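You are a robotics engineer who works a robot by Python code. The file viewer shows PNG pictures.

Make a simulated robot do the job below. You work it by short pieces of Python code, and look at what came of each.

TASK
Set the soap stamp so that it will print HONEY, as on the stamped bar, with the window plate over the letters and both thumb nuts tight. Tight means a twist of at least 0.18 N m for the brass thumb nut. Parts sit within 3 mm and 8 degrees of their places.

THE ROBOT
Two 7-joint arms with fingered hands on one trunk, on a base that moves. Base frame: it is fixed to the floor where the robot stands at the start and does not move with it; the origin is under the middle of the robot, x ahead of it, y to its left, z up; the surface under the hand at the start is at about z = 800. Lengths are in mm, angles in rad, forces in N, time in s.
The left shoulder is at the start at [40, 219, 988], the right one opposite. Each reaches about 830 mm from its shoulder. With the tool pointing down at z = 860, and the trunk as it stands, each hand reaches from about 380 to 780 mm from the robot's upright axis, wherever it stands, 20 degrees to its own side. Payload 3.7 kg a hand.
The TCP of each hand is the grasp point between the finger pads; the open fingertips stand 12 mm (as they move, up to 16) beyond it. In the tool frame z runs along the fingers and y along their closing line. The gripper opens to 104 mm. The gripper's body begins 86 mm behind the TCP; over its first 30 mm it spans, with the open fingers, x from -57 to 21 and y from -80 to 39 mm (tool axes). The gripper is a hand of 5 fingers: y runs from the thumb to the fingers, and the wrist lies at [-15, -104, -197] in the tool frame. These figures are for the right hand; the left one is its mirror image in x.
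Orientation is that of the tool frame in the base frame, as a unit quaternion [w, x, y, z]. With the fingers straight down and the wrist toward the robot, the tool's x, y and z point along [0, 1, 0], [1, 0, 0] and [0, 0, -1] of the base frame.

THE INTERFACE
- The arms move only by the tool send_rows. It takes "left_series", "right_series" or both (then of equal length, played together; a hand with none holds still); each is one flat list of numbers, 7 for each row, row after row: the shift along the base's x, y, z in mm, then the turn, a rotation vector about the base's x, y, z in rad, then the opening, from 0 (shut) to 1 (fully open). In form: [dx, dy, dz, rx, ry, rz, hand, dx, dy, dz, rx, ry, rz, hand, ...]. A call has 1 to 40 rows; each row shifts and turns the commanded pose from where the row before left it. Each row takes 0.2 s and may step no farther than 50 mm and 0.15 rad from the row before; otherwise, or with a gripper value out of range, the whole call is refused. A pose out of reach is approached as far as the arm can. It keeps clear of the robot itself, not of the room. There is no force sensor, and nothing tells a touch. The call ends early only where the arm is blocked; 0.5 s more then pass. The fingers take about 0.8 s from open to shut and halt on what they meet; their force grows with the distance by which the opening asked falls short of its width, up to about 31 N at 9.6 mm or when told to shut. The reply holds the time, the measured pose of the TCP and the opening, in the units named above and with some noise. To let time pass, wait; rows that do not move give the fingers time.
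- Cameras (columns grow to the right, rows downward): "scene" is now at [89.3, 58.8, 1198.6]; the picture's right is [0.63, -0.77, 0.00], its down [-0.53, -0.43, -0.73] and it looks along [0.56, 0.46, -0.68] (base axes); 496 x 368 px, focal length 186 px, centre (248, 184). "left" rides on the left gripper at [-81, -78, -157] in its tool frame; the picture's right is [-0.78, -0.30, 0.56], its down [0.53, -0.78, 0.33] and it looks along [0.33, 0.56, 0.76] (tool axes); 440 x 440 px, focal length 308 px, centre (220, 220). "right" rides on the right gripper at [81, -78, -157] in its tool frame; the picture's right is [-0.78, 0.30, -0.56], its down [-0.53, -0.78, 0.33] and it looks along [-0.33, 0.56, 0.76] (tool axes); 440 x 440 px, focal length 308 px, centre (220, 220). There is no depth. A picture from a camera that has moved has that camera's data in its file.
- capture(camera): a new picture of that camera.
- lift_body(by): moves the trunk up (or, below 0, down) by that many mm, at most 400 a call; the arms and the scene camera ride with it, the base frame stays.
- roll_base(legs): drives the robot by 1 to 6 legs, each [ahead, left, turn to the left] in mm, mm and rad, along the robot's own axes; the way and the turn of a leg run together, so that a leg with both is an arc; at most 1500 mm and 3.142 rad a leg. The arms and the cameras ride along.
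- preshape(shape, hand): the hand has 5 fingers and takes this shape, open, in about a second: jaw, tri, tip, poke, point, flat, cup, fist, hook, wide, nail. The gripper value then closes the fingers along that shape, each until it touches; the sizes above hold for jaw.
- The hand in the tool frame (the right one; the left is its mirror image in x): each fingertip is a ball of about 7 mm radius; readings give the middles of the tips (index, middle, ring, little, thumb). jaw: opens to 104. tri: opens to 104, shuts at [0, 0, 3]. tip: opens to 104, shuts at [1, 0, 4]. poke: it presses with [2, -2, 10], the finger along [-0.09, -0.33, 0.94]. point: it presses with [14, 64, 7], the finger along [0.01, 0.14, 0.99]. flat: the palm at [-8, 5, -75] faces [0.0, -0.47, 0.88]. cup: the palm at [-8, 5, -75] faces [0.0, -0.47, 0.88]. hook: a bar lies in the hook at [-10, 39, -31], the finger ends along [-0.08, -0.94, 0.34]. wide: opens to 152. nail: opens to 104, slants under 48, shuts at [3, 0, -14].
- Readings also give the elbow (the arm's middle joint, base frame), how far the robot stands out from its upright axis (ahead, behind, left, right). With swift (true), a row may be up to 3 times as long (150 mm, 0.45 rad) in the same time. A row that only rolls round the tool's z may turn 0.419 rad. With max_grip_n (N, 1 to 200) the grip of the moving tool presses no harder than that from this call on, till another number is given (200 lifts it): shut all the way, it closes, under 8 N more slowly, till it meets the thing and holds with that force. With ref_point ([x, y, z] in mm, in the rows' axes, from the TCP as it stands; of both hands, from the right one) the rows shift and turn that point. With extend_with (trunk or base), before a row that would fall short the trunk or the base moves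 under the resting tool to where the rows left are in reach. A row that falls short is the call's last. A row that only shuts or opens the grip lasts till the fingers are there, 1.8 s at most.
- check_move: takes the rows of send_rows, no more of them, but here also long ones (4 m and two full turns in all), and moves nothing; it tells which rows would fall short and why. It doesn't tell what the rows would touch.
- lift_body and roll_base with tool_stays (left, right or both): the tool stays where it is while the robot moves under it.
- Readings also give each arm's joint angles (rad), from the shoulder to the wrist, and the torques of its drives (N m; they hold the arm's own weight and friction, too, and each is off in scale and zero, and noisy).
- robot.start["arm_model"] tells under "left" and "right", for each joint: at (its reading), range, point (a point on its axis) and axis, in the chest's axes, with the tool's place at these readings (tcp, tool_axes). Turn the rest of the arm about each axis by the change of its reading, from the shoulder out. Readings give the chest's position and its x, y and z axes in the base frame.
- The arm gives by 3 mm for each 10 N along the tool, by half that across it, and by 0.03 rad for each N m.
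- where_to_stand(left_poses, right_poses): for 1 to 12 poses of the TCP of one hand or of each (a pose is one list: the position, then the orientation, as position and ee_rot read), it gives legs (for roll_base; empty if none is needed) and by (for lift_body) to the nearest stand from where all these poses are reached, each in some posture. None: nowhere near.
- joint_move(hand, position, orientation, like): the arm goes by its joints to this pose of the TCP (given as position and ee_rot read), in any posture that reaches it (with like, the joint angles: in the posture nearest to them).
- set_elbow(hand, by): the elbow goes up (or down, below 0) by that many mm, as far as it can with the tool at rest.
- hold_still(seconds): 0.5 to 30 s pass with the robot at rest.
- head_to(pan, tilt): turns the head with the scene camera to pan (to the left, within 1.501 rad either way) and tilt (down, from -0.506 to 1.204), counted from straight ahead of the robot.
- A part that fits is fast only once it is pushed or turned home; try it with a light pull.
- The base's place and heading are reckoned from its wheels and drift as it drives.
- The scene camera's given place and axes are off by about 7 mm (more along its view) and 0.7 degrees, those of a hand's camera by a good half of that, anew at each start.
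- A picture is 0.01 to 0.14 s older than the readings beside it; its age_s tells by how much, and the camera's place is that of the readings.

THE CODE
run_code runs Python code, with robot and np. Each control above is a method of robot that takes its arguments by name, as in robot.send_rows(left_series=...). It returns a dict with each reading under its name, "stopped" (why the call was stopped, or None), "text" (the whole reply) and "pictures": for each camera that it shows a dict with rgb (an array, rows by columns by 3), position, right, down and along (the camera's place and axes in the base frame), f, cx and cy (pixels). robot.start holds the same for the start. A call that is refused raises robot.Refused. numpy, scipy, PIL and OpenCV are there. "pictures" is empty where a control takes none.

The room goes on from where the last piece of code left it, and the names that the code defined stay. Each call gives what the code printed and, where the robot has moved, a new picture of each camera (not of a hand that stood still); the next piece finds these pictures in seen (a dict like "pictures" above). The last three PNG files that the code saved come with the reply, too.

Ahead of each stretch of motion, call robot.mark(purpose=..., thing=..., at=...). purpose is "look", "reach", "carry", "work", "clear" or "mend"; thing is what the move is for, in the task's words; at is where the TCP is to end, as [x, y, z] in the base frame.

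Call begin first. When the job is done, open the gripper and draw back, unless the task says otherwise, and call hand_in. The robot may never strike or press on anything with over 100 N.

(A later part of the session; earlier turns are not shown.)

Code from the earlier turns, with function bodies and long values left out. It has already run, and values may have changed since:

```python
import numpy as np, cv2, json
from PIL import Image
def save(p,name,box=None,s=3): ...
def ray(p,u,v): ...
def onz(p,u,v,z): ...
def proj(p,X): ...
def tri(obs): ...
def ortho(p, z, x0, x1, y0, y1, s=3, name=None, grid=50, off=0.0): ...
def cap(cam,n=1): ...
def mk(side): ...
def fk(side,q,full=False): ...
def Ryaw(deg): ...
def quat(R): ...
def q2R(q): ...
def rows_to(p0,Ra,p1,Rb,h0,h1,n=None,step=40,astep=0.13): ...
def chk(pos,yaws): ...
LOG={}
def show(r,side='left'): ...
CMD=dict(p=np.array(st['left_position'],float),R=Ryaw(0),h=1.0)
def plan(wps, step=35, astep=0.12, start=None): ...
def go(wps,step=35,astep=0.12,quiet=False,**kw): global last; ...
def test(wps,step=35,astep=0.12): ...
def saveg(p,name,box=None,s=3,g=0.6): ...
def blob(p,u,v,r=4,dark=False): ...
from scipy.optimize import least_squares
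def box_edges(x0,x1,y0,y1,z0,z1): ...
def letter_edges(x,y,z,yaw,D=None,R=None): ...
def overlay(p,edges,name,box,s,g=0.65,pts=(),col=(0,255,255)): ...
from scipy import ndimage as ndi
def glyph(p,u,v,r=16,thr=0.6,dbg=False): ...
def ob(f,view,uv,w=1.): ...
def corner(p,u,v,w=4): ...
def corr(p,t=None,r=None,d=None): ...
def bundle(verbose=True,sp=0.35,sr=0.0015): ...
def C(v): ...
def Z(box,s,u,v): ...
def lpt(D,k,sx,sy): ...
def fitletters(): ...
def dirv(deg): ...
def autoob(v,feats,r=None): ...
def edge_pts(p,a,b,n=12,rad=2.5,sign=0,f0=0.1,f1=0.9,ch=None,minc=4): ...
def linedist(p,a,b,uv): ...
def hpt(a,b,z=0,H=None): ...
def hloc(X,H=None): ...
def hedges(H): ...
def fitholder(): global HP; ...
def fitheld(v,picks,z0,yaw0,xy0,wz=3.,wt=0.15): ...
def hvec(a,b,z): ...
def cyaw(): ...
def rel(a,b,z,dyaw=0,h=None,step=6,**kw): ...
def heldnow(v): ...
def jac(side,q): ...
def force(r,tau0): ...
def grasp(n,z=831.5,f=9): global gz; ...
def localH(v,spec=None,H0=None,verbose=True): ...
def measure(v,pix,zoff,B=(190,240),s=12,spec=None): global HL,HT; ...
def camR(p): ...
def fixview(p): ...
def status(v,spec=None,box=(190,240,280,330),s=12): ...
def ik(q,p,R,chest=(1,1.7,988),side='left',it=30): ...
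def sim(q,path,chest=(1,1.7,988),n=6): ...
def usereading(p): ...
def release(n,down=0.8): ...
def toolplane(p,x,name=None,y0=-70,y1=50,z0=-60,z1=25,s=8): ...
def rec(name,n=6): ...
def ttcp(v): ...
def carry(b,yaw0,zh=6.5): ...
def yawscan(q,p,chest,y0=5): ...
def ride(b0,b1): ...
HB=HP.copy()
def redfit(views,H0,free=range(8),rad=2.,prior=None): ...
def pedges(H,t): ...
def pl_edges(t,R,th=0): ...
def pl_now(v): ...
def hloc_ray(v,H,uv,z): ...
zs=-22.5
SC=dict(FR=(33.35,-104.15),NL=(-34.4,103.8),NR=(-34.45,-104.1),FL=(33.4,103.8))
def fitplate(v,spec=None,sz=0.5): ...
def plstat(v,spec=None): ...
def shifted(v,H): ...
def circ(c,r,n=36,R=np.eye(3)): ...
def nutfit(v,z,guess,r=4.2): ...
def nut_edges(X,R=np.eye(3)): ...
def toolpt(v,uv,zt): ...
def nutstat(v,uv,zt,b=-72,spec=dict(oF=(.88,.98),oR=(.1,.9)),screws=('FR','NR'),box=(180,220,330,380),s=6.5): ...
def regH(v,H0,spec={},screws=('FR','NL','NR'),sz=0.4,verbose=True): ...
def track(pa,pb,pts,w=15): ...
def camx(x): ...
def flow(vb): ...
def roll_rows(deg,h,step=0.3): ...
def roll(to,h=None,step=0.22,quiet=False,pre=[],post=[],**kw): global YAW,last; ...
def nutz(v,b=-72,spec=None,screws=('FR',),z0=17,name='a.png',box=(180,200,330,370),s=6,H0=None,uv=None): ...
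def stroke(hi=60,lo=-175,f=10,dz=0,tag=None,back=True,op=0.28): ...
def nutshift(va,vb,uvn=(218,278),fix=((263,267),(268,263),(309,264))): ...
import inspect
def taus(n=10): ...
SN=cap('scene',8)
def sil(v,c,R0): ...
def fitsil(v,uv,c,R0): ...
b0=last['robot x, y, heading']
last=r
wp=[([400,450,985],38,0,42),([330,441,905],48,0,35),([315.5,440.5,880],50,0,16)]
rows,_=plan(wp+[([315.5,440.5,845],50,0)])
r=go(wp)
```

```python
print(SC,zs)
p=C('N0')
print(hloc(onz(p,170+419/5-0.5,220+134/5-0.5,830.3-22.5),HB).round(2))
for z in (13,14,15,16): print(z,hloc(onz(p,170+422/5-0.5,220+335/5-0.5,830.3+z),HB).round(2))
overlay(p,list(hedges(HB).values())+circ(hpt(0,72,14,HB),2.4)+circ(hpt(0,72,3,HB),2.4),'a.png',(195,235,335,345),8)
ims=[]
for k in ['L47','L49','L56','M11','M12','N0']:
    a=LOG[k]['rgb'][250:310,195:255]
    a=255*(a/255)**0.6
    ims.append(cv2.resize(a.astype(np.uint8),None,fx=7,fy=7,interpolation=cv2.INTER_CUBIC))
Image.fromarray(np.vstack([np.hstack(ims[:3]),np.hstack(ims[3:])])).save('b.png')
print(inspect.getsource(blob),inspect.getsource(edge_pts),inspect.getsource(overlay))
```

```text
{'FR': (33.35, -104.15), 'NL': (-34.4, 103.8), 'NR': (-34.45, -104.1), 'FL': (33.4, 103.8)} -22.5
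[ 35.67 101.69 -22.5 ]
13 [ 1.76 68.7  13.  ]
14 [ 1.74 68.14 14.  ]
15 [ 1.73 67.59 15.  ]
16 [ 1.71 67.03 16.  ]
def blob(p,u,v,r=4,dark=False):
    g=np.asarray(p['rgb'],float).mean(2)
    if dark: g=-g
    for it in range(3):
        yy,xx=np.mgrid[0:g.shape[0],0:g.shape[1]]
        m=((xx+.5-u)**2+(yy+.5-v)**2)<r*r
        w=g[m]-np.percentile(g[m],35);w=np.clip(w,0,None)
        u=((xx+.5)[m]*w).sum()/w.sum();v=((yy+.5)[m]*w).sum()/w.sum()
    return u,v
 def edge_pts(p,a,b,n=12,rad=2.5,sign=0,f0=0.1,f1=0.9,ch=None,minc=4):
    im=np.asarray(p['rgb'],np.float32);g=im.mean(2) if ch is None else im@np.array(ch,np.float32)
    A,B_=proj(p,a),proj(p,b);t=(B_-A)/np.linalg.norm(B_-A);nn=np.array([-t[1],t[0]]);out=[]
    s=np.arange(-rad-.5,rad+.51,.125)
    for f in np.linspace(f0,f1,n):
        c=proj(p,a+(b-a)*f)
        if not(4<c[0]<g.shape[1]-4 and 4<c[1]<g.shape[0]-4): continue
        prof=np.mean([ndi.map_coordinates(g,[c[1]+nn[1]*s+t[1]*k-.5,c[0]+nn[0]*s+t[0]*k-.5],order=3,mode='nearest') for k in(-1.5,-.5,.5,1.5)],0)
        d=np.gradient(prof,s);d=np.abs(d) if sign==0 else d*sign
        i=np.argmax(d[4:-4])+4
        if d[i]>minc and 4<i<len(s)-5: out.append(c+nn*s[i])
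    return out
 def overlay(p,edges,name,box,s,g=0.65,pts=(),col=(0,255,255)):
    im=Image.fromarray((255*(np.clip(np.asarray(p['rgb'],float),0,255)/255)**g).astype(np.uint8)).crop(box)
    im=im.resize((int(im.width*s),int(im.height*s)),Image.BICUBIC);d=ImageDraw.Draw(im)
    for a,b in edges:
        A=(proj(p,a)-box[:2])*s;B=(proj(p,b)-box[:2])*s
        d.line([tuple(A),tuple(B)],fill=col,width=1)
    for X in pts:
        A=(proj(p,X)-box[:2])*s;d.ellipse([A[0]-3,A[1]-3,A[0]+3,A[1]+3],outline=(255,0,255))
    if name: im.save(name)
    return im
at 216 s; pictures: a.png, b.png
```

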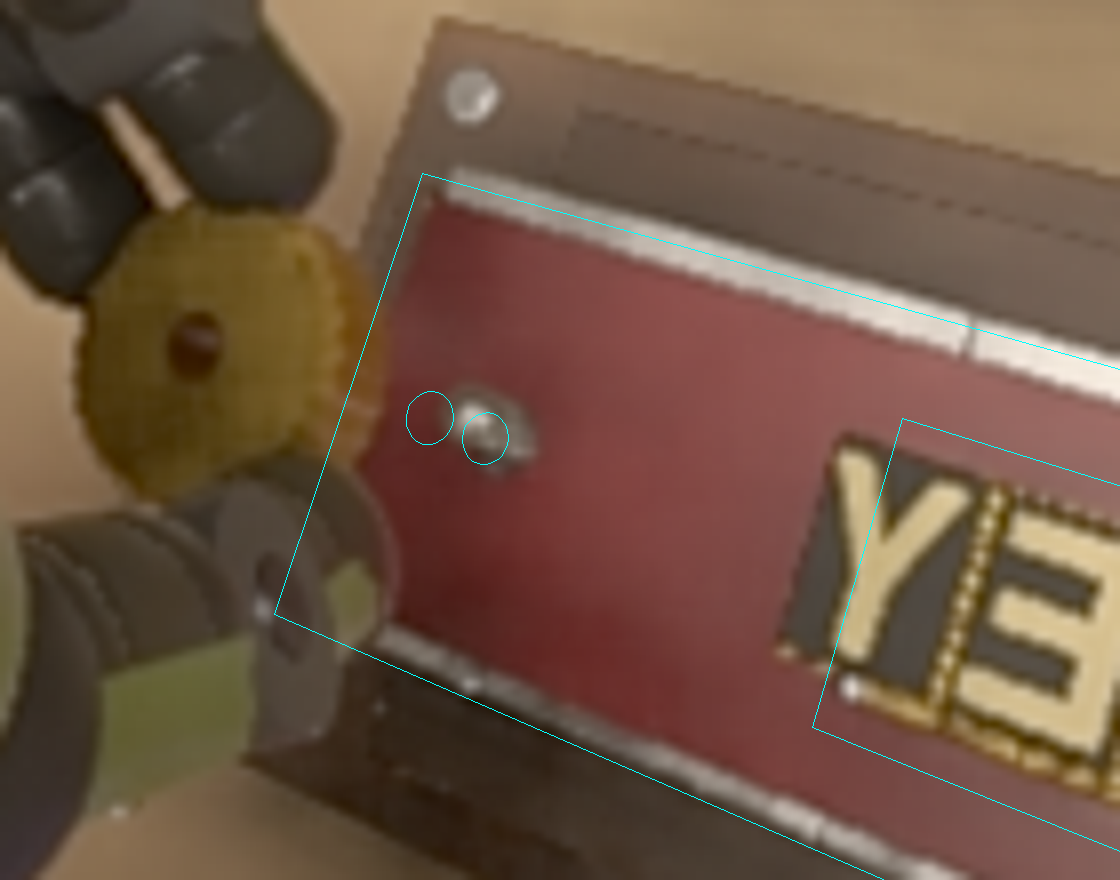

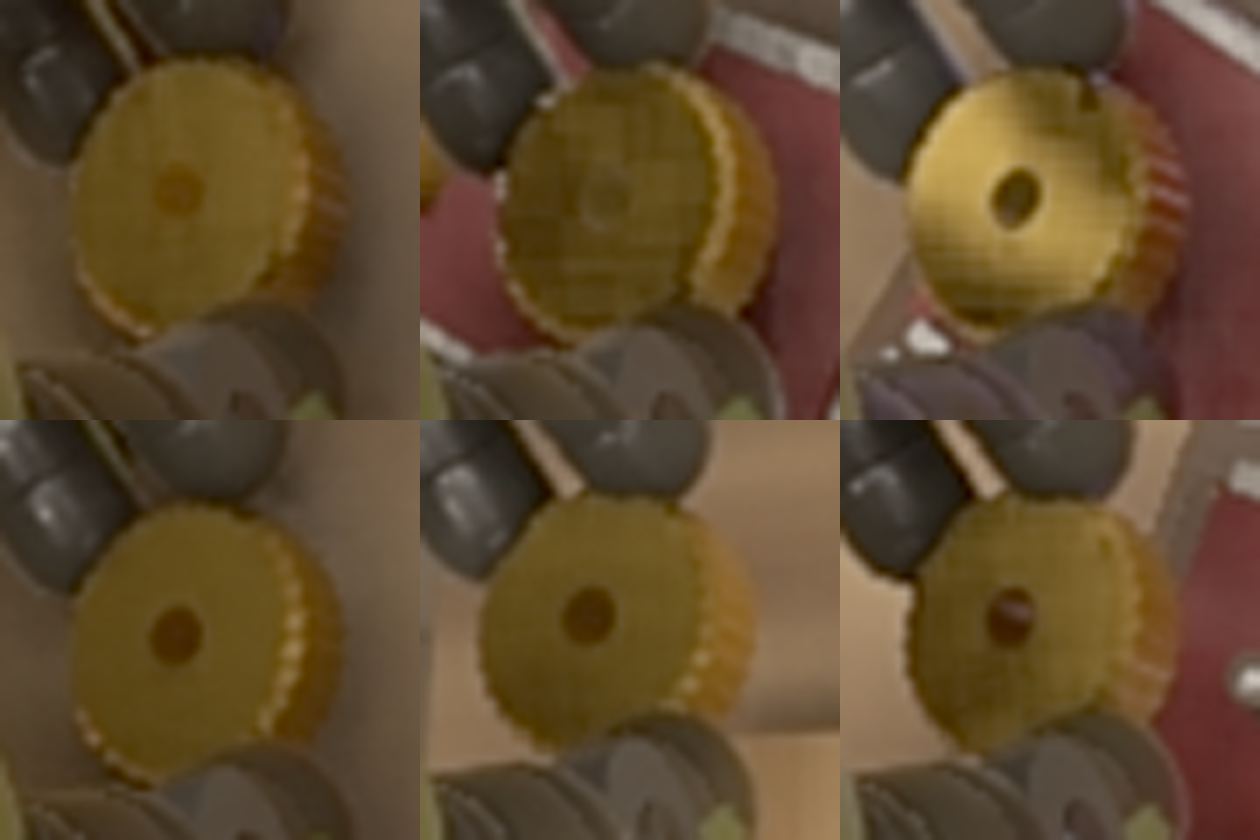

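```python
H0=HB.copy();H0[:2]+=hvec(2.0,-2.5,0)[:2]
HN=regH('N0',H0,dict(oF=(.03,.75),oN=(.08,.7)),('FL',))
HM5=regH('M5',HB,dict(oF=(.7,.98),oN=(.03,.95),oR=(.1,.9)),('FR','NR'))
HM4=regH('M4',HB,dict(oN=(.03,.7),oR=(.4,.9)),('FR','NR'))
def studedges(H,b=72,a=0,zt=14):
    return circ(hpt(a,b,zt,H),2.4)+circ(hpt(a,b,3,H),2.4)
def rail(H): return [(hpt(s*20.3,bb,0,H),hpt(s*22.8,bb,0,H)) for s in (1,-1) for bb in (35.5,-35.5)]
ims=[]
for v,H in [('N0',HN),('M5',HM5),('M4',HM4),('L45',HB)]:
    p=C(v);c=proj(p,hpt(0,72,8,H)).astype(int);box=(c[0]-15,c[1]-15,c[0]+15,c[1]+15);print(v,box)
    ims.append(np.vstack([np.array(overlay(p,e,None,box,12)) for e in ([],studedges(H))]))
Image.fromarray(np.hstack(ims)).save('a.png')
overlay(C('N0'),[hedges(HN)[k] for k in ('oF','oN','oL')]+rail(HN),'b.png',(225,235,440,400),5.5)
```

```text
N0 holder [325.58 365.78 830.32   5.81] screw res [-0.11  0.57] edges [ 0.1  0.4  1.3  0.8  1.1 -1.1 -0.5  0. ]
M5 holder [322.46 368.23 830.21   5.86] screw res [ 0.46  0.67  0.69 -0.04] edges [ 0.1  0.1  0.3  0.4  0.4  0.6 -0.4  0.2  0.3  0.7  0.9 -0.1  0.2  0.4
  0.4  0.4  0.4]
M4 holder [321.78 368.77 830.32   5.7 ] screw res [-0.02  0.36  0.46 -0.17] edges [-0.3 -0.2  0.3  0.5  1.   0.3  0.4  0.5  0.5 -1.1]
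N0 (np.int64(242), np.int64(272), np.int64(272), np.int64(302))
M5 (np.int64(120), np.int64(391), np.int64(150), np.int64(421))
M4 (np.int64(73), np.int64(396), np.int64(103), np.int64(426))
L45 (np.int64(165), np.int64(316), np.int64(195), np.int64(346))
at 216 s; pictures: a.png, b.png
```

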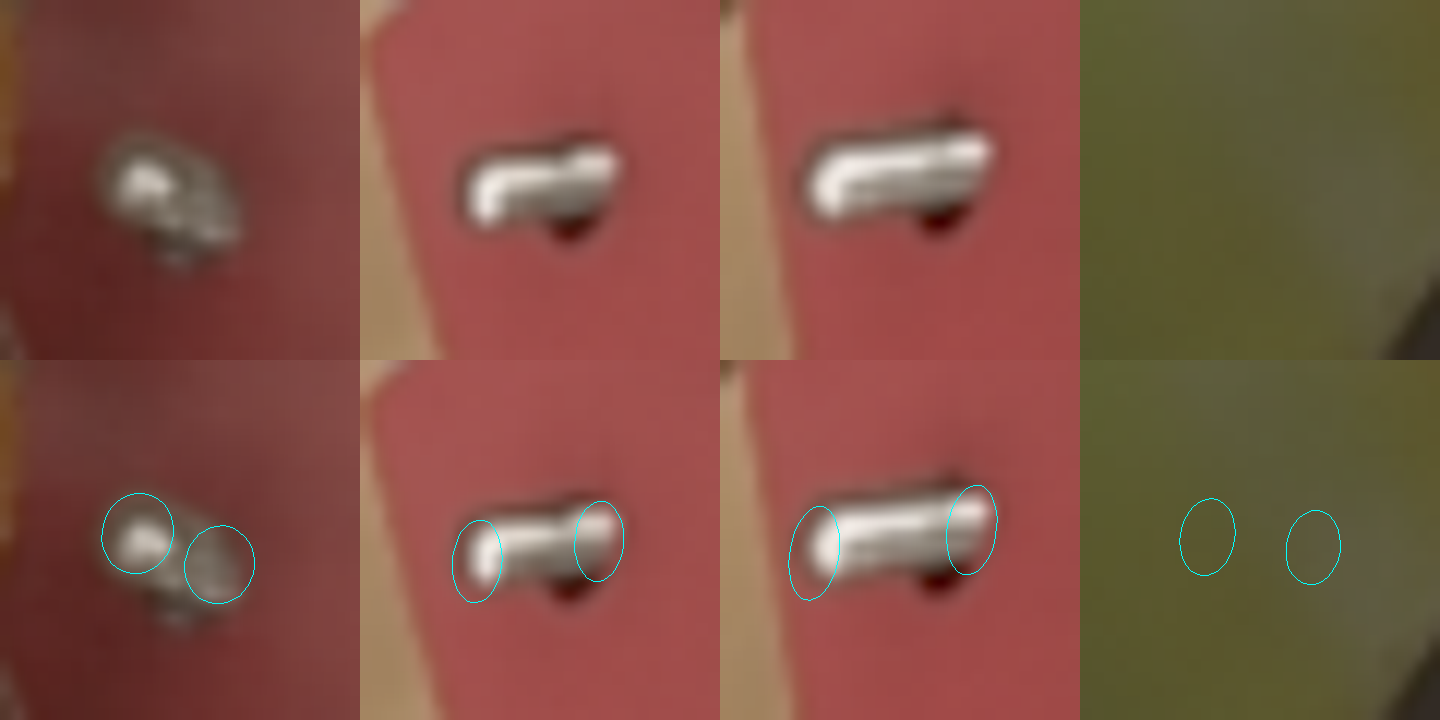

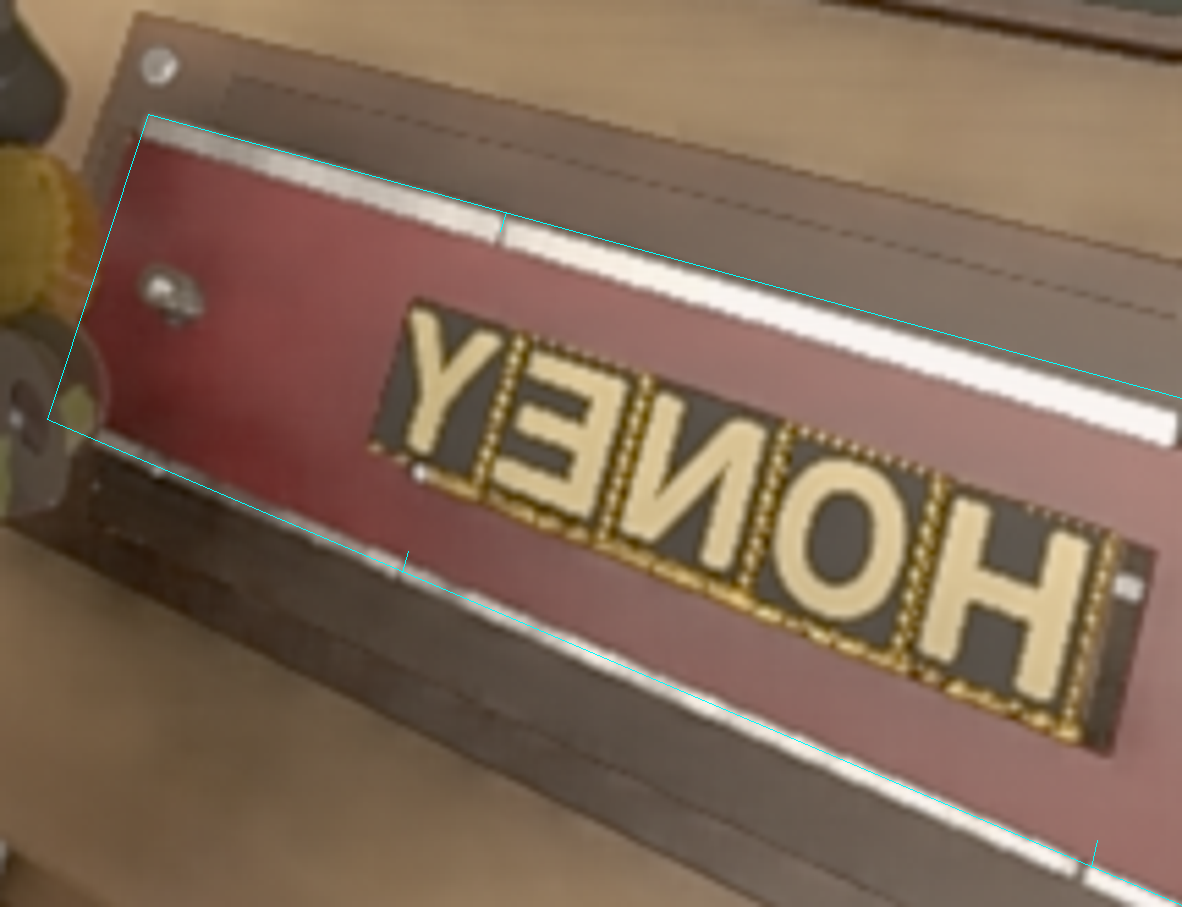

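```python
def linept(p,H,a0,a1,b,rad=3):
    # dark thin joint across the bright rail
    g=np.asarray(p['rgb'],float)[...,2];s=np.arange(-rad,rad+.01,.1);prof=0
    for a in np.linspace(a0,a1,4):
        Q=np.array([proj(p,hpt(a,b+t,0,H)) for t in s]);prof=prof+ndi.map_coordinates(g,[Q[:,1]-.5,Q[:,0]-.5],order=3,mode='nearest')
    prof=prof-np.linspace(prof[:4].mean(),prof[-4:].mean(),len(s));j=np.argmin(prof)
    return proj(p,hpt((a0+a1)/2,b+s[j],0,H)),s[j],prof[j]/4
def regL(v,H0,spec=dict(oF=(.03,.7),oN=(.08,.7)),joints=((21.7,35.5),(-21.8,35.5)),screws=('FL',),sz=0.3,sy=1.0,rads=(4,2.5,1.5),verbose=True):
    p=C(v);H=H0.copy();so={}
    for k in screws:
        X=hpt(*SC[k],zs,H);uv=proj(p,X);kk=308/((X-p['position'])@p['along'])
        b=blob(p,*uv,7.5*kk);b=blob(p,*b,5.5*kk);so[k]=np.array(b)
    for rad in rads:
        Ed=hedges(H);data=[]
        for k,(f0,f1) in spec.items():
            A,B_=proj(p,Ed[k[:2]][0]),proj(p,Ed[k[:2]][1]);t=B_-A;nn=np.array([-t[1],t[0]]);inw=proj(p,hpt(0,0,0,H))-(A+B_)/2
            data+=[(k[:2],uv) for uv in edge_pts(p,*Ed[k[:2]],n=12,rad=rad,sign=np.sign(nn@inw),f0=f0,f1=f1,ch=[0,0,1])]
        js=[(a,b,linept(p,H,a-.5,a+.5,b)[0]) for a,b in joints] if rad<3 else []
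        def res(x):
            H2=H.copy();H2[:4]=x;Ed=hedges(H2)
            return np.array([linedist(p,*Ed[k],uv)/.6 for k,uv in data]+[linedist(p,hpt(a-1,b,0,H2),hpt(a+1,b,0,H2),uv)/.25 for a,b,uv in js]+[e/.7 for k in so for e in proj(p,hpt(*SC[k],zs,H2))-so[k]]+[(x[2]-H0[2])/sz,(x[3]-H0[3])/sy])
        s=least_squares(res,H[:4],loss='soft_l1',f_scale=2);H[:4]=s.x
    if verbose:
        f=res(H[:4]);n=len(data);print(v,'holder',H[:4].round(2),'edges',np.round(f[:n]*.6,1),'joints',np.round(f[n:n+len(js)]*.25,2),'screws',np.round(f[n+len(js):-2]*.7,2))
    return H
HN=regL('N0',HN,joints=((21.7,35.5),(-21.8,35.5),(-21.8,-35.5)))
print(hpt(0,72,14,HN))
p=C('N0');box=(242,272,272,302)
Image.fromarray(np.hstack([np.array(overlay(p,e,None,box,18,g=0.8)) for e in ([],studedges(HN)+circ(hpt(0,72,0,HN),2.4))])).save('a.png')
overlay(p,[hedges(HN)[k] for k in ('oF','oN','oL')]+rail(HN),'b.png',(225,235,440,400),5.5)
```

```text
N0 holder [324.31 365.94 830.13   5.08] edges [-0.2 -0.2 -0.3 -0.2 -0.1 -0.  -0.  -0.1  0.  -0.1 -0.1  0.4  0.4  0.5
  0.1  0.1  0.1 -0.   0.1  0.   0.  -0.2  0. ] joints [ 0.15  0.42 -0.33] screws [0.14 0.54]
[317.93598779 437.65372035 844.12730996]
at 216 s; pictures: a.png, b.png
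```

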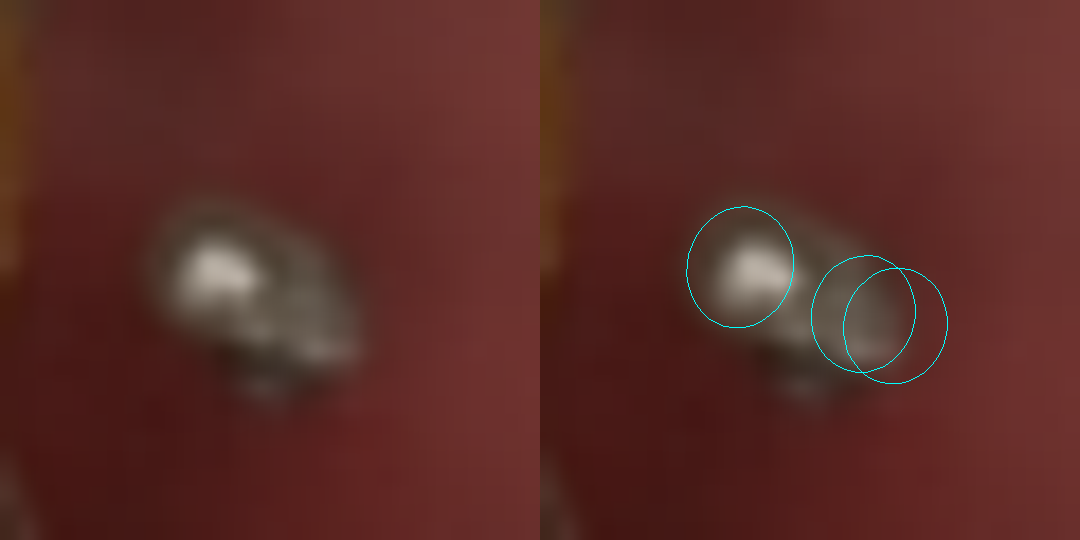

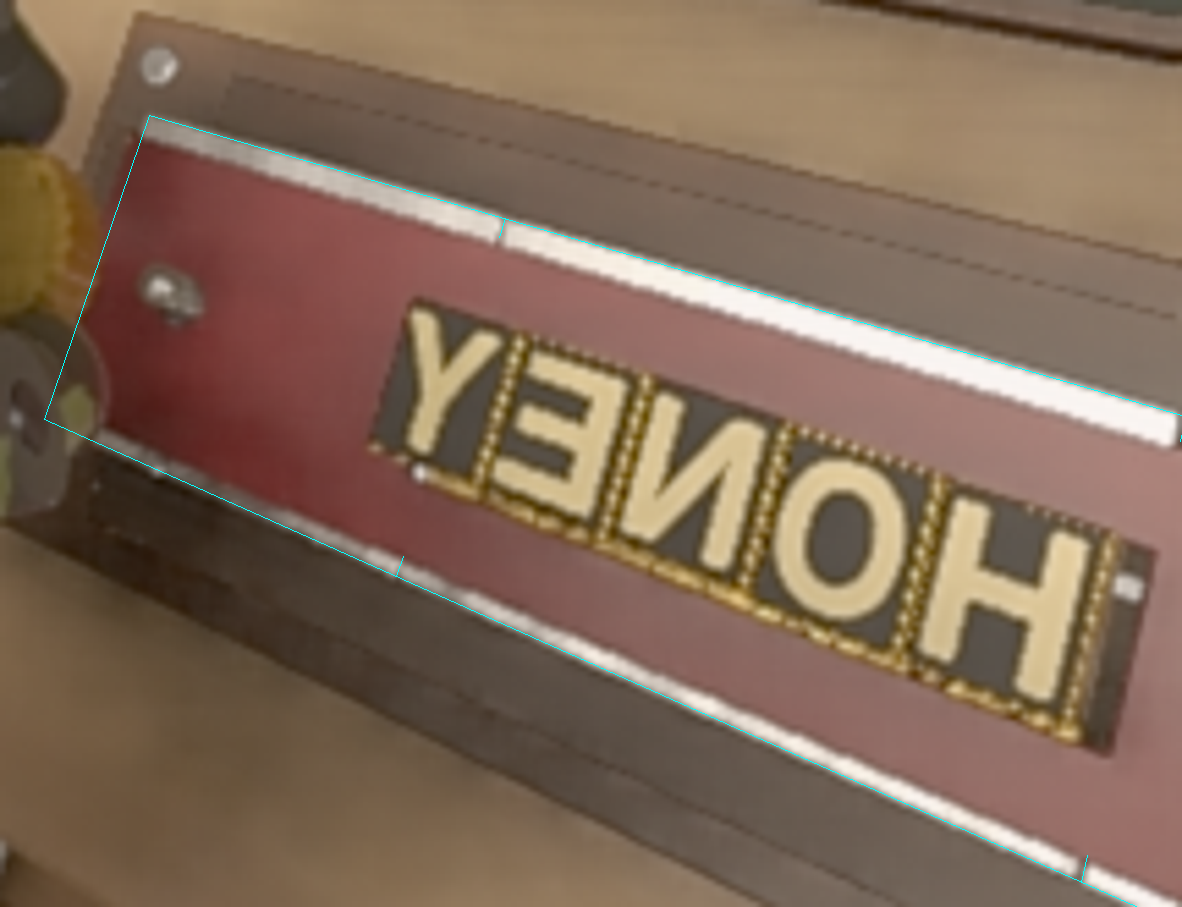

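```python
cfg={'M1':(dict(oF=(.72,.98),oR=(.1,.9),oN=(.95,.99)),(),('FR','NR'),(233.75,282.2)),
 'M5':(dict(oF=(.72,.98),oN=(.05,.95),oR=(.1,.9)),((-21.8,35.5),(-21.8,-35.5)),('FR','NR'),(60+685/3.5,200+320/3.5)),
 'R8e':(dict(oF=(.35,.95),oR=(.03,.2)),((21.7,-35.5),),('FR',),(130+444/4.5,190+358/4.5)),
 'R7e':(dict(oF=(.35,.95),oR=(.03,.2)),((21.7,-35.5),),('FR',),(130+393/4.5,190+400/4.5))}
rays=[];ims=[]
for v,(sp,js,sc,uv) in cfg.items():
    H=regL(v,HB,sp,js,sc);p=C(v)
    o,d=ray(p,*uv);o2=hloc(o,H);d2=hloc(o+d,H)-o2;rays.append((o2,d2))
    print('  ',[(z,(o2+d2*(z-o2[2])/d2[2])[:2].round(2).tolist()) for z in (13,14,15,16)])
    c=np.array(uv,int);ims.append(np.array(overlay(p,circ(hpt(0,-72,15,H),12.8)+circ(hpt(0,-72,15,H),2.5)+list(hedges(H).values()),None,(c[0]-40,c[1]-40,c[0]+50,c[1]+50),6)))
A=sum(np.eye(3)-np.outer(d,d) for o,d in rays);b=sum((np.eye(3)-np.outer(d,d))@o for o,d in rays);print(np.linalg.solve(A,b))
Image.fromarray(np.vstack([np.hstack(ims[:2]),np.hstack(ims[2:])])).save('a.png')
```

```text
M1 holder [322.64 368.32 830.59   5.69] edges [-0.  -0.4 -0.4 -0.4 -0.3 -0.3 -0.3 -0.1 -0.  -0.1 -0.6 -0.3 -0.1  0.1
 -0.   0.2 -0.1  0.2 -0.   0.1  0.1 -0.1 -0.  -0.   0.4  0.5  0.5  0.5
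  0.5  0.5  0.4  0.4  0.3  0.1  0.1  0. ] joints [] screws [ 0.71  1.65 -0.26  2.05]
   [(13, [0.64, -70.65]), (14, [0.48, -71.29]), (15, [0.32, -71.93]), (16, [0.15, -72.56])]
M5 holder [322.42 368.05 830.26   5.62] edges [-0.1 -0.1 -0.2 -0.1  0.   0.   0.1  0.   0.1  0.   0.   0.  -0.2 -0.2
 -0.3  0.2  0.1  0.1  0.1  0.4  0.5  0.5  0.4 -0.2  0.   0.   0.   0.1
  0.   0.1  0.1 -0.1  0.   0.1  0. ] joints [ 0.14 -0.1 ] screws [1.04 0.79 1.18 0.46]
   [(13, [1.26, -71.01]), (14, [0.8, -71.31]), (15, [0.34, -71.61]), (16, [-0.12, -71.91])]
R8e holder [322.43 367.89 830.74   6.1 ] edges [-0.4 -0.3 -0.3 -0.3 -0.4 -0.1  0.   0.8  0.8  0.8  0.3  0.5  1.2  0.9
  0.8  0.7  0.7  0.7  0.7  0.7  0.8 -1.6 -1.5 -1.2] joints [-0.84] screws [-0.03 -2.15]
   [(13, [-2.44, -72.79]), (14, [-1.92, -72.31]), (15, [-1.39, -71.83]), (16, [-0.86, -71.35])]
R7e holder [322.32 366.84 830.27   5.47] edges [-0.1  0.   0.  -0.1 -0.1 -0.  -0.   0.7  0.2  0.1  0.3 -0.3 -0.2 -0.2
 -0. ] joints [0.08] screws [-0.53 -1.29]
   [(13, [-2.11, -73.55]), (14, [-1.59, -73.01]), (15, [-1.08, -72.47]), (16, [-0.56, -71.93])]
[ -0.33640179 -71.89195198  15.94069728]
at 216 s; pictures: a.png
```

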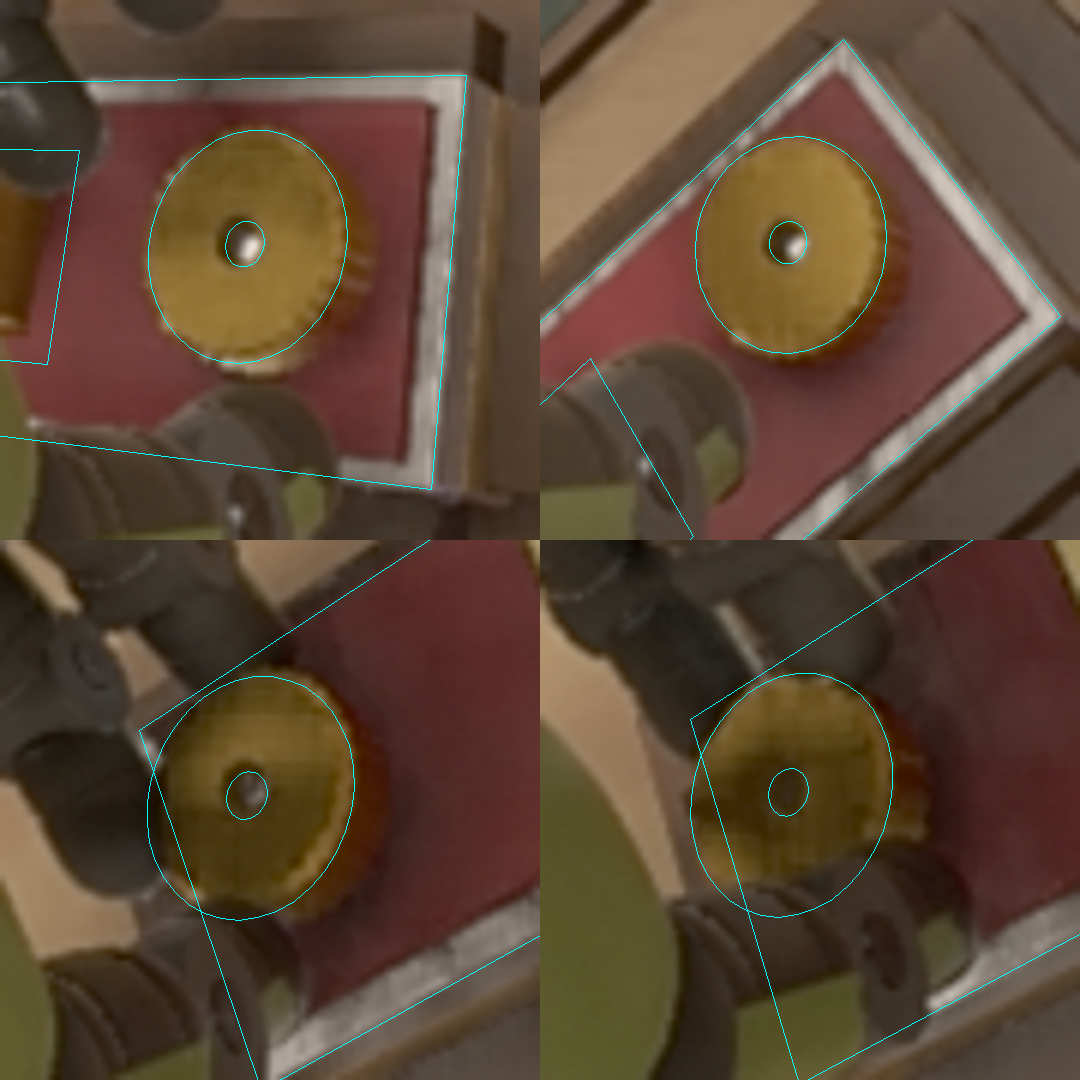

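```python
ims=[]
for v in ['L56','L58','L59','L60']:
    ims.append(np.array(overlay(C(v),list(hedges(HB).values())+rail(HB),None,(170,200,350,380),3.2)))
Image.fromarray(np.vstack([np.hstack(ims[:2]),np.hstack(ims[2:])])).save('a.png')
def hole(v,g=(220,278)):
    p=C(v);b=blob(p,*g,6,True);return np.array(blob(p,*b,5.5,True))
for v in ['L47','L48','L56','L57','L58','L59','M11','M12','M13','N0']: print(v,hole(v).round(2),LOG[v]['tips'][[0,1,4]].tolist())
for zt in (-1,0,0.5,1,2): print(zt,toolpt('N0',hole('M12'),zt).round(2),toolpt('L56',hole('L56'),zt).round(2))
```

```text
L47 [220.38 277.85] [[-8.1, 16.2, 4.6], [8.8, 15.2, 4.9], [0.7, -19.6, 3.1]]
L48 [220.75 278.65] [[-8.5, 14.6, 5.3], [8.8, 15.2, 4.9], [0.7, -19.6, 3.1]]
L56 [220.3  278.26] [[-9.7, 14.6, 3.9], [9.5, 14.4, 4.3], [1.7, -19.2, 2.8]]
L57 [220.11 278.25] [[-9.7, 14.6, 3.9], [8.7, 14.6, 4.4], [1.5, -17.5, 3.0]]
L58 [219.4  277.94] [[-9.7, 14.6, 3.9], [8.7, 14.6, 4.4], [1.5, -17.5, 3.0]]
L59 [217.84 278.2 ] [[-9.7, 14.6, 3.9], [8.3, 14.2, 4.0], [0.1, -17.5, 3.7]]
M11 [220.17 281.13] [[-9.3, 15.1, 3.9], [9.3, 15.8, 3.3], [0.2, -18.2, 2.6]]
M12 [219.15 278.16] [[-9.3, 15.1, 3.9], [8.8, 15.4, 2.7], [0.2, -18.2, 2.6]]
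M13 [219.2  278.56] [[-8.9, 14.0, 4.1], [9.7, 16.4, 4.0], [0.2, -18.2, 2.6]]
N0 [218.85 279.17] [[-8.9, 14.0, 4.1], [9.7, 16.4, 4.0], [0.2, -18.2, 2.6]]
-1 [ 0.15 -0.41 -1.  ] [-0.6  -0.88 -1.  ]
0 [0.67 0.08 0.  ] [-0.08 -0.39  0.  ]
0.5 [0.94 0.33 0.5 ] [ 0.18 -0.14  0.5 ]
1 [1.2  0.58 1.  ] [0.44 0.1  1.  ]
2 [1.72 1.07 2.  ] [0.96 0.6  2.  ]
at 216 s; pictures: a.png
```

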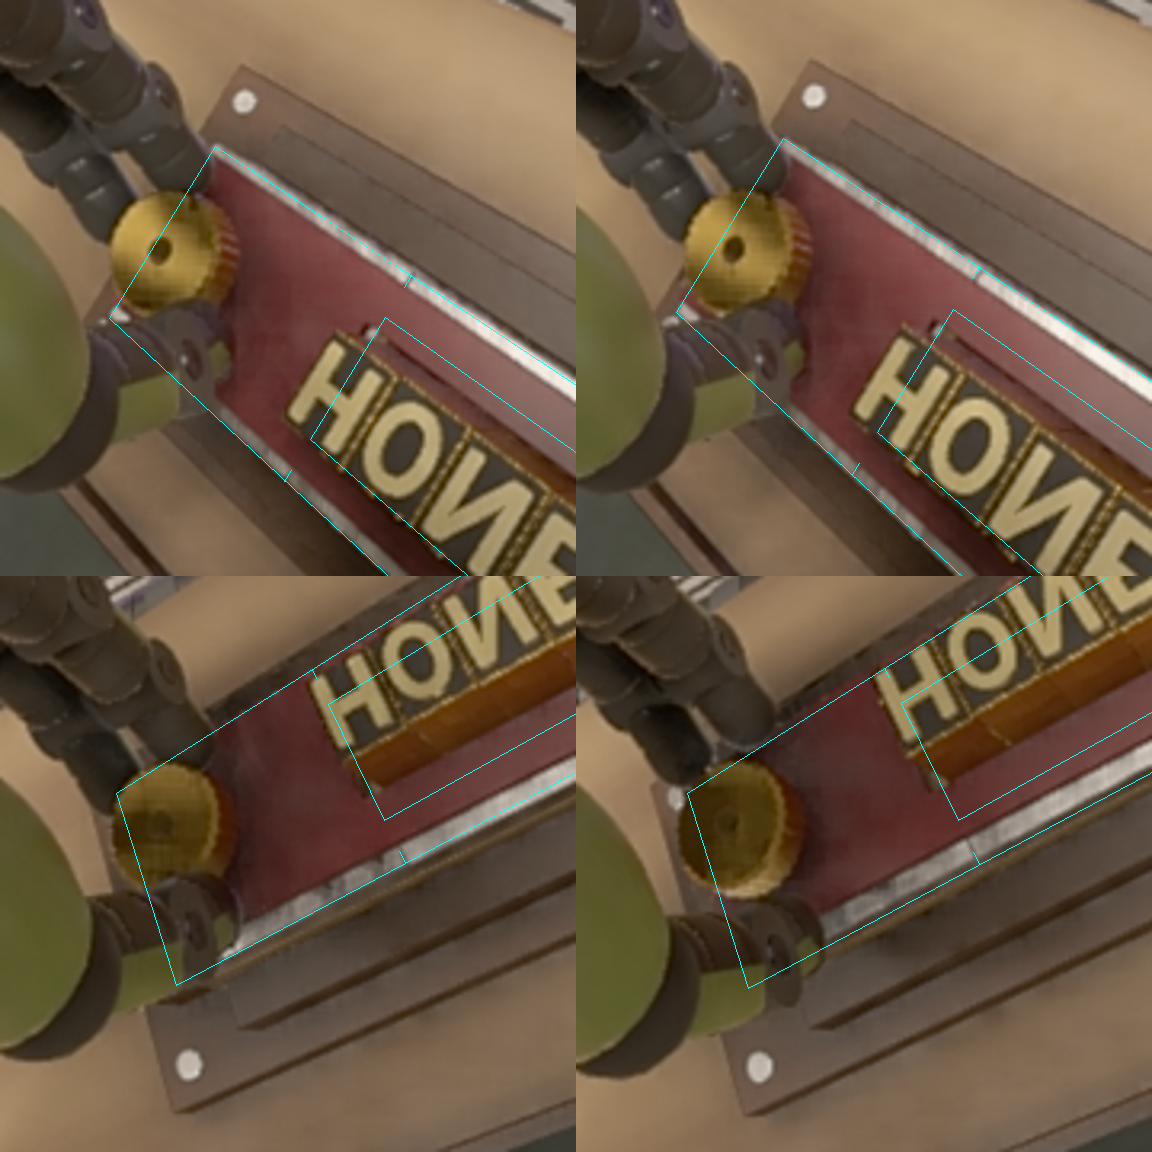

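```python
def stat2(v,H0,zt=0.2,uv=None,show_=True,**kw):
    H=regL(v,H0,verbose=True,**kw);q=LOG[v];uv=hole(v) if uv is None else uv
    Xt=toolpt(v,uv,zt);X=q['tcp']+q['R']@Xt;e=hloc(X,H)-[0,72,0]
    print('hole px',np.round(uv,2),'in tool',Xt.round(2),'nut top vs stud axis (a,b,z)',e.round(2),'tcp',(hloc(q['tcp'],H)-[0,72,0]).round(2))
    if show_: overlay(C(v),nut_edges(X)+[hedges(H)[k] for k in ('oF','oN','oL')]+rail(H)+studedges(H),'a.png',(180,220,340,370),6.5)
    return H,e
r=go([([318.0,437.3,864],50,0,10),([318.0,437.3,855],50,0,5)])
rec('N1',10)
H1,e=stat2('N1',HN)
```

```text
t 217.1 stopped None pos [319.0, 437.5, 856.4] yaw 49.7 zax [ 0.004 -0.001 -1.   ] w 16.6
 tips [[-8.9, 14.0, 4.1], [8.7, 15.6, 3.3], [24.3, -4.1, -65.8], [36.3, -5.8, -69.5], [-1.0, -17.6, 3.5]] 
 q [-0.49, 2.33, 0.552, 2.274, 1.422, -1.363, 2.066] elbow [75.8, 578.7, 1176.5] 
 tau [9.2, 6.43, 5.36, -2.27, -0.75, -0.4, 0.09] chest [-87.2, 138.7, 984.9] base [-89.6, 136.9, -0.003]
N1 holder [325.11 365.43 829.94   5.3 ] edges [-0.5 -0.3 -0.1 -0.   0.1  0.2  0.4  0.4  0.4  0.5  0.7 -0.   0.2 -0.1
 -0.  -0.1 -0.1 -0.3 -0.4 -0.3 -0.4 -0.1] joints [-0.37  0.4 ] screws [0.32 0.3 ]
hole px [213.37 276.82] in tool [4.44 3.09 0.2 ] nut top vs stud axis (a,b,z) [-0.32  5.66 26.25] tcp [ 0.57  0.32 26.46]
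at 217 s; pictures: scene, left, a.png
```

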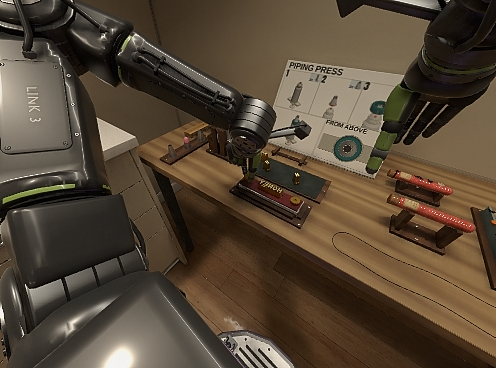

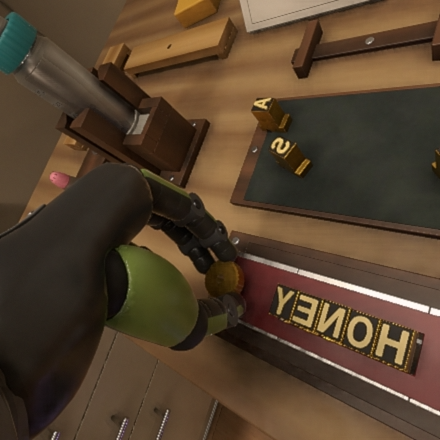

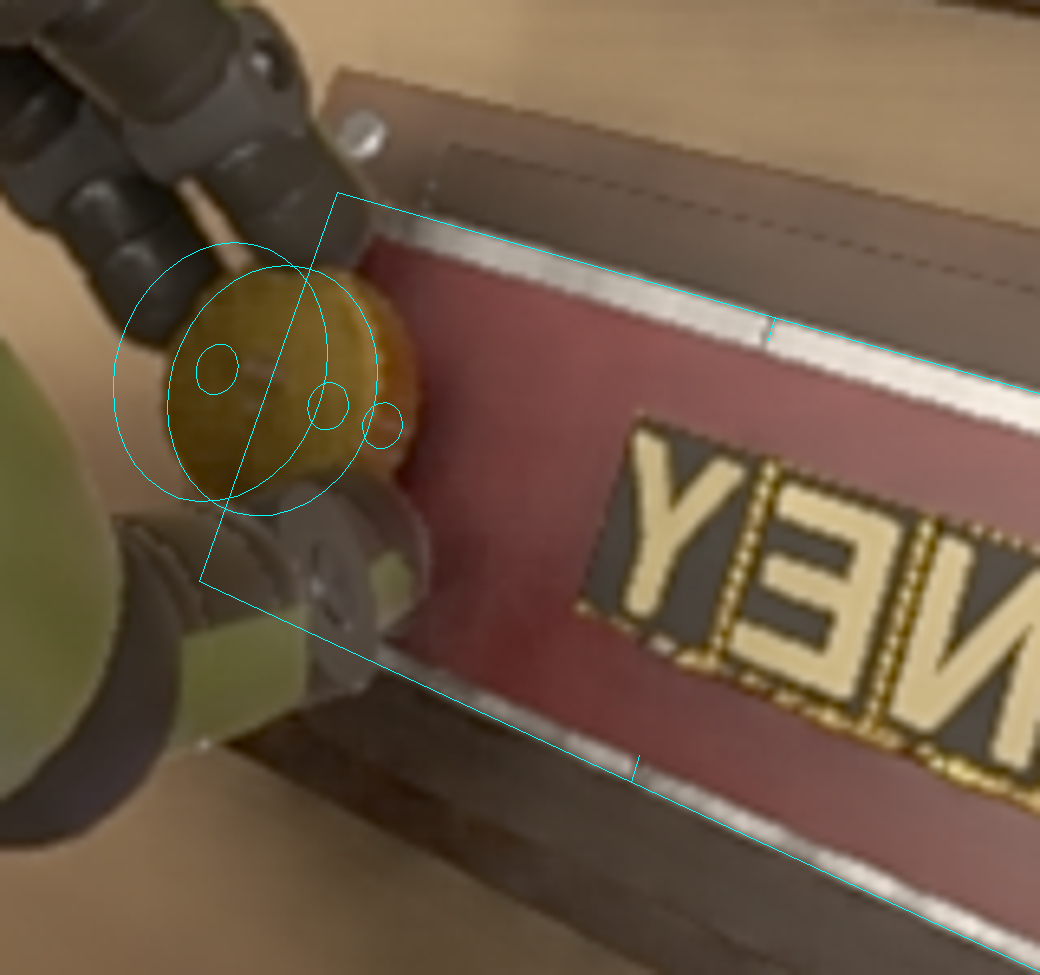

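```python
def mont(vs,name='b.png',box=(195,250,255,310),s=8,g=0.5):
    ims=[]
    for k in vs:
        a=LOG[k]['rgb'][box[1]:box[3],box[0]:box[2]]
        a=255*(np.clip(a*1.3,0,255)/255)**g
        ims.append(cv2.resize(a.astype(np.uint8),None,fx=s,fy=s,interpolation=cv2.INTER_CUBIC))
    Image.fromarray(np.hstack(ims)).save(name)
mont(['M13','N0','N1'],s=8)
def nutmask(v):
    a=LOG[v]['rgb']+2.;return np.float32(np.clip((a[...,1]-a[...,2])/a[...,0],0,0.55))
def nutdiff(va,vb):
    s=8;A,B_=nutmask(va),nutmask(vb)
    Ta=cv2.resize(A[254:302,199:250],None,fx=s,fy=s,interpolation=cv2.INTER_CUBIC)
    Tb=cv2.resize(B_[246:310,191:258],None,fx=s,fy=s,interpolation=cv2.INTER_CUBIC)
    m=cv2.matchTemplate(Tb,Ta,cv2.TM_CCOEFF_NORMED);j=np.unravel_index(m.argmax(),m.shape);return np.array([j[1],j[0]])/s-8,round(float(m.max()),2)
for v in ['M13','N0','N1']: print(v,nutdiff('M12',v))
Image.fromarray(np.hstack([cv2.resize((nutmask(v)[250:310,195:255]*460).astype(np.uint8),None,fx=8,fy=8,interpolation=cv2.INTER_CUBIC) for v in ['M13','N0','N1']])).save('c.png')
```

```text
M13 (array([0.25, 0.  ]), 0.95)
N0 (array([0.125, 0.   ]), 0.87)
N1 (array([0.5  , 0.125]), 0.86)
at 217 s; pictures: b.png, c.png
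```

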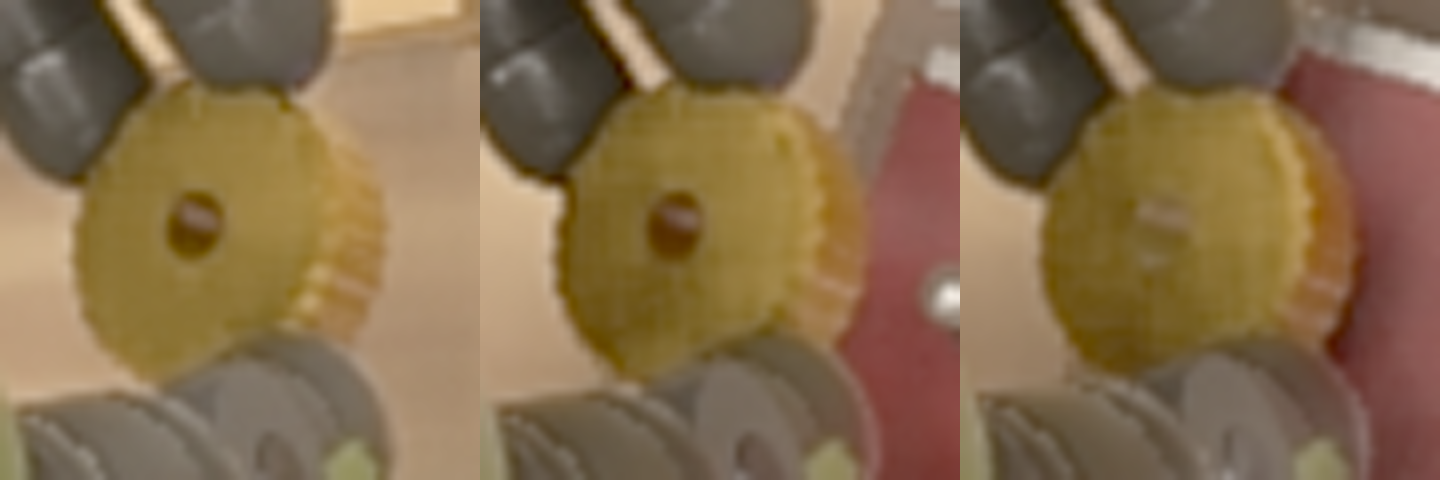

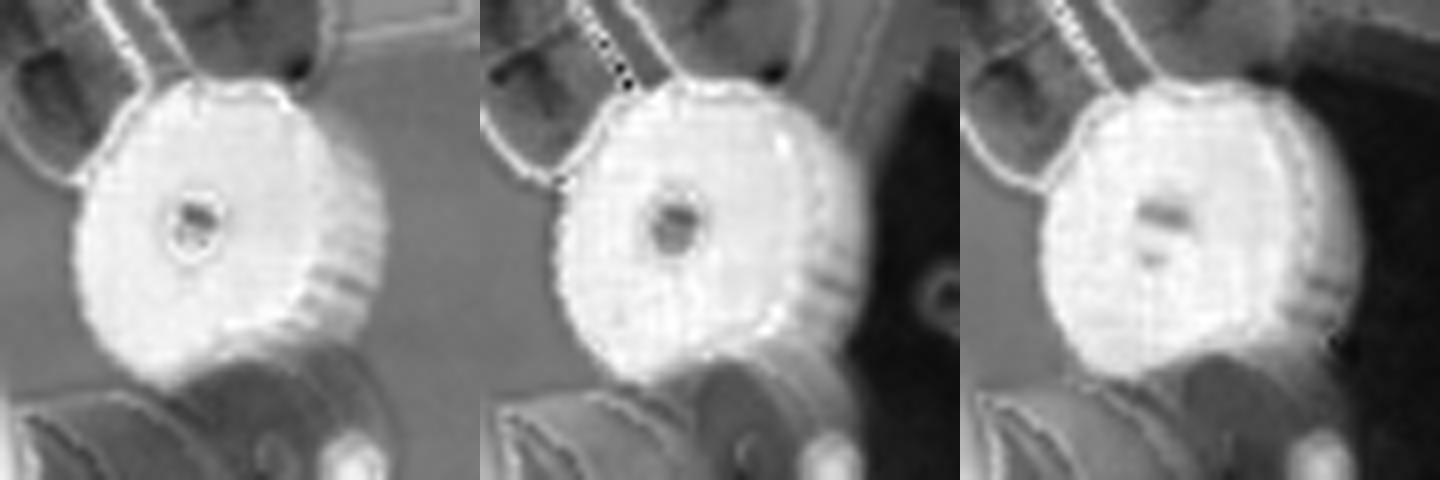

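```python
H1,e=stat2('N1',HN,zt=0.4,uv=(220.1,278.8),spec=dict(oF=(.1,.68),oN=(.12,.68)),joints=((21.7,35.5),(-21.8,35.5)),screws=())
print(LOG['N1']['pos_pic']-LOG['N1']['position'])
```

```text
N1 holder [325.1  365.47 829.84   5.33] edges [-0.3 -0.1 -0.3 -0.1  0.2  0.2  0.2  0.3  0.4  0.4  0.5  0.9 -0.1  0.3
 -0.1 -0.1 -0.3 -0.3 -0.3 -0.3 -0.2 -0.4 -0.3 -0.2] joints [-0.4   0.38] screws []
hole px [220.1 278.8] in tool [ 0.39 -0.44  0.4 ] nut top vs stud axis (a,b,z) [ 0.03  0.26 26.16] tcp [ 0.61  0.28 26.56]
[-1.10210907 -1.47352543  1.44528459]
at 217 s; pictures: a.png
```

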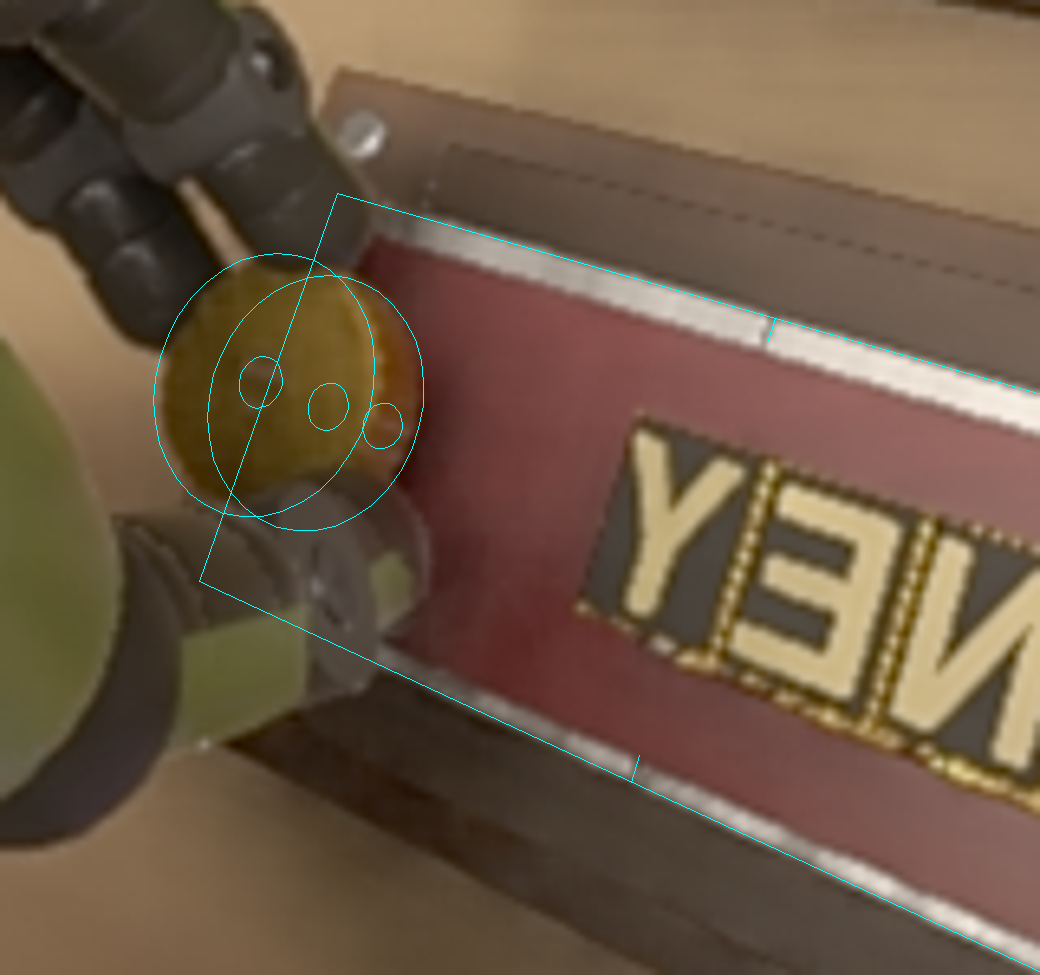

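```python
KW=dict(spec=dict(oF=(.1,.6),oN=(.12,.6)),joints=((21.7,35.5),(-21.8,35.5)),screws=())
tauN=np.array(last['left_joint torques'])
r=rel(0,-0.15,-4.0,step=2)
rec('N2',10);d,sc=nutdiff('N1','N2');print(d,sc,force(r,tauN))
H2,e=stat2('N2',H1,zt=0.4,uv=np.array((220.1,278.8))+d,**KW)
mont(['N1','N2'])
```

```text
t 217.9 stopped None pos [318.2, 438.0, 854.4] yaw 49.7 zax [ 0.004 -0.001 -1.   ] w 16.6
 tips [[-8.9, 14.0, 4.1], [8.7, 15.6, 3.3], [24.3, -4.1, -65.8], [36.3, -5.8, -69.5], [-1.0, -17.6, 3.5]] 
 q [-0.496, 2.33, 0.548, 2.279, 1.414, -1.36, 2.077] elbow [74.4, 578.4, 1174.4] 
 tau [8.84, 7.01, 5.54, -2.09, -0.72, -0.33, 0.05] chest [-87.2, 138.8, 984.9] base [-89.6, 136.9, -0.003]
[-0.125 -0.125] 0.99 [ 0.2 -1.  -0.6]
N2 holder [ 3.4702e+02  1.0009e+02  8.2984e+02 -4.2000e-01] edges [] joints [ 0. -0.] screws []
hole px [219.98 278.68] in tool [ 0.44 -0.32  0.4 ] nut top vs stud axis (a,b,z) [-31.82 265.73  24.16] tcp [-31.28 265.69  24.56]
at 218 s; pictures: scene, left, a.png, b.png
```

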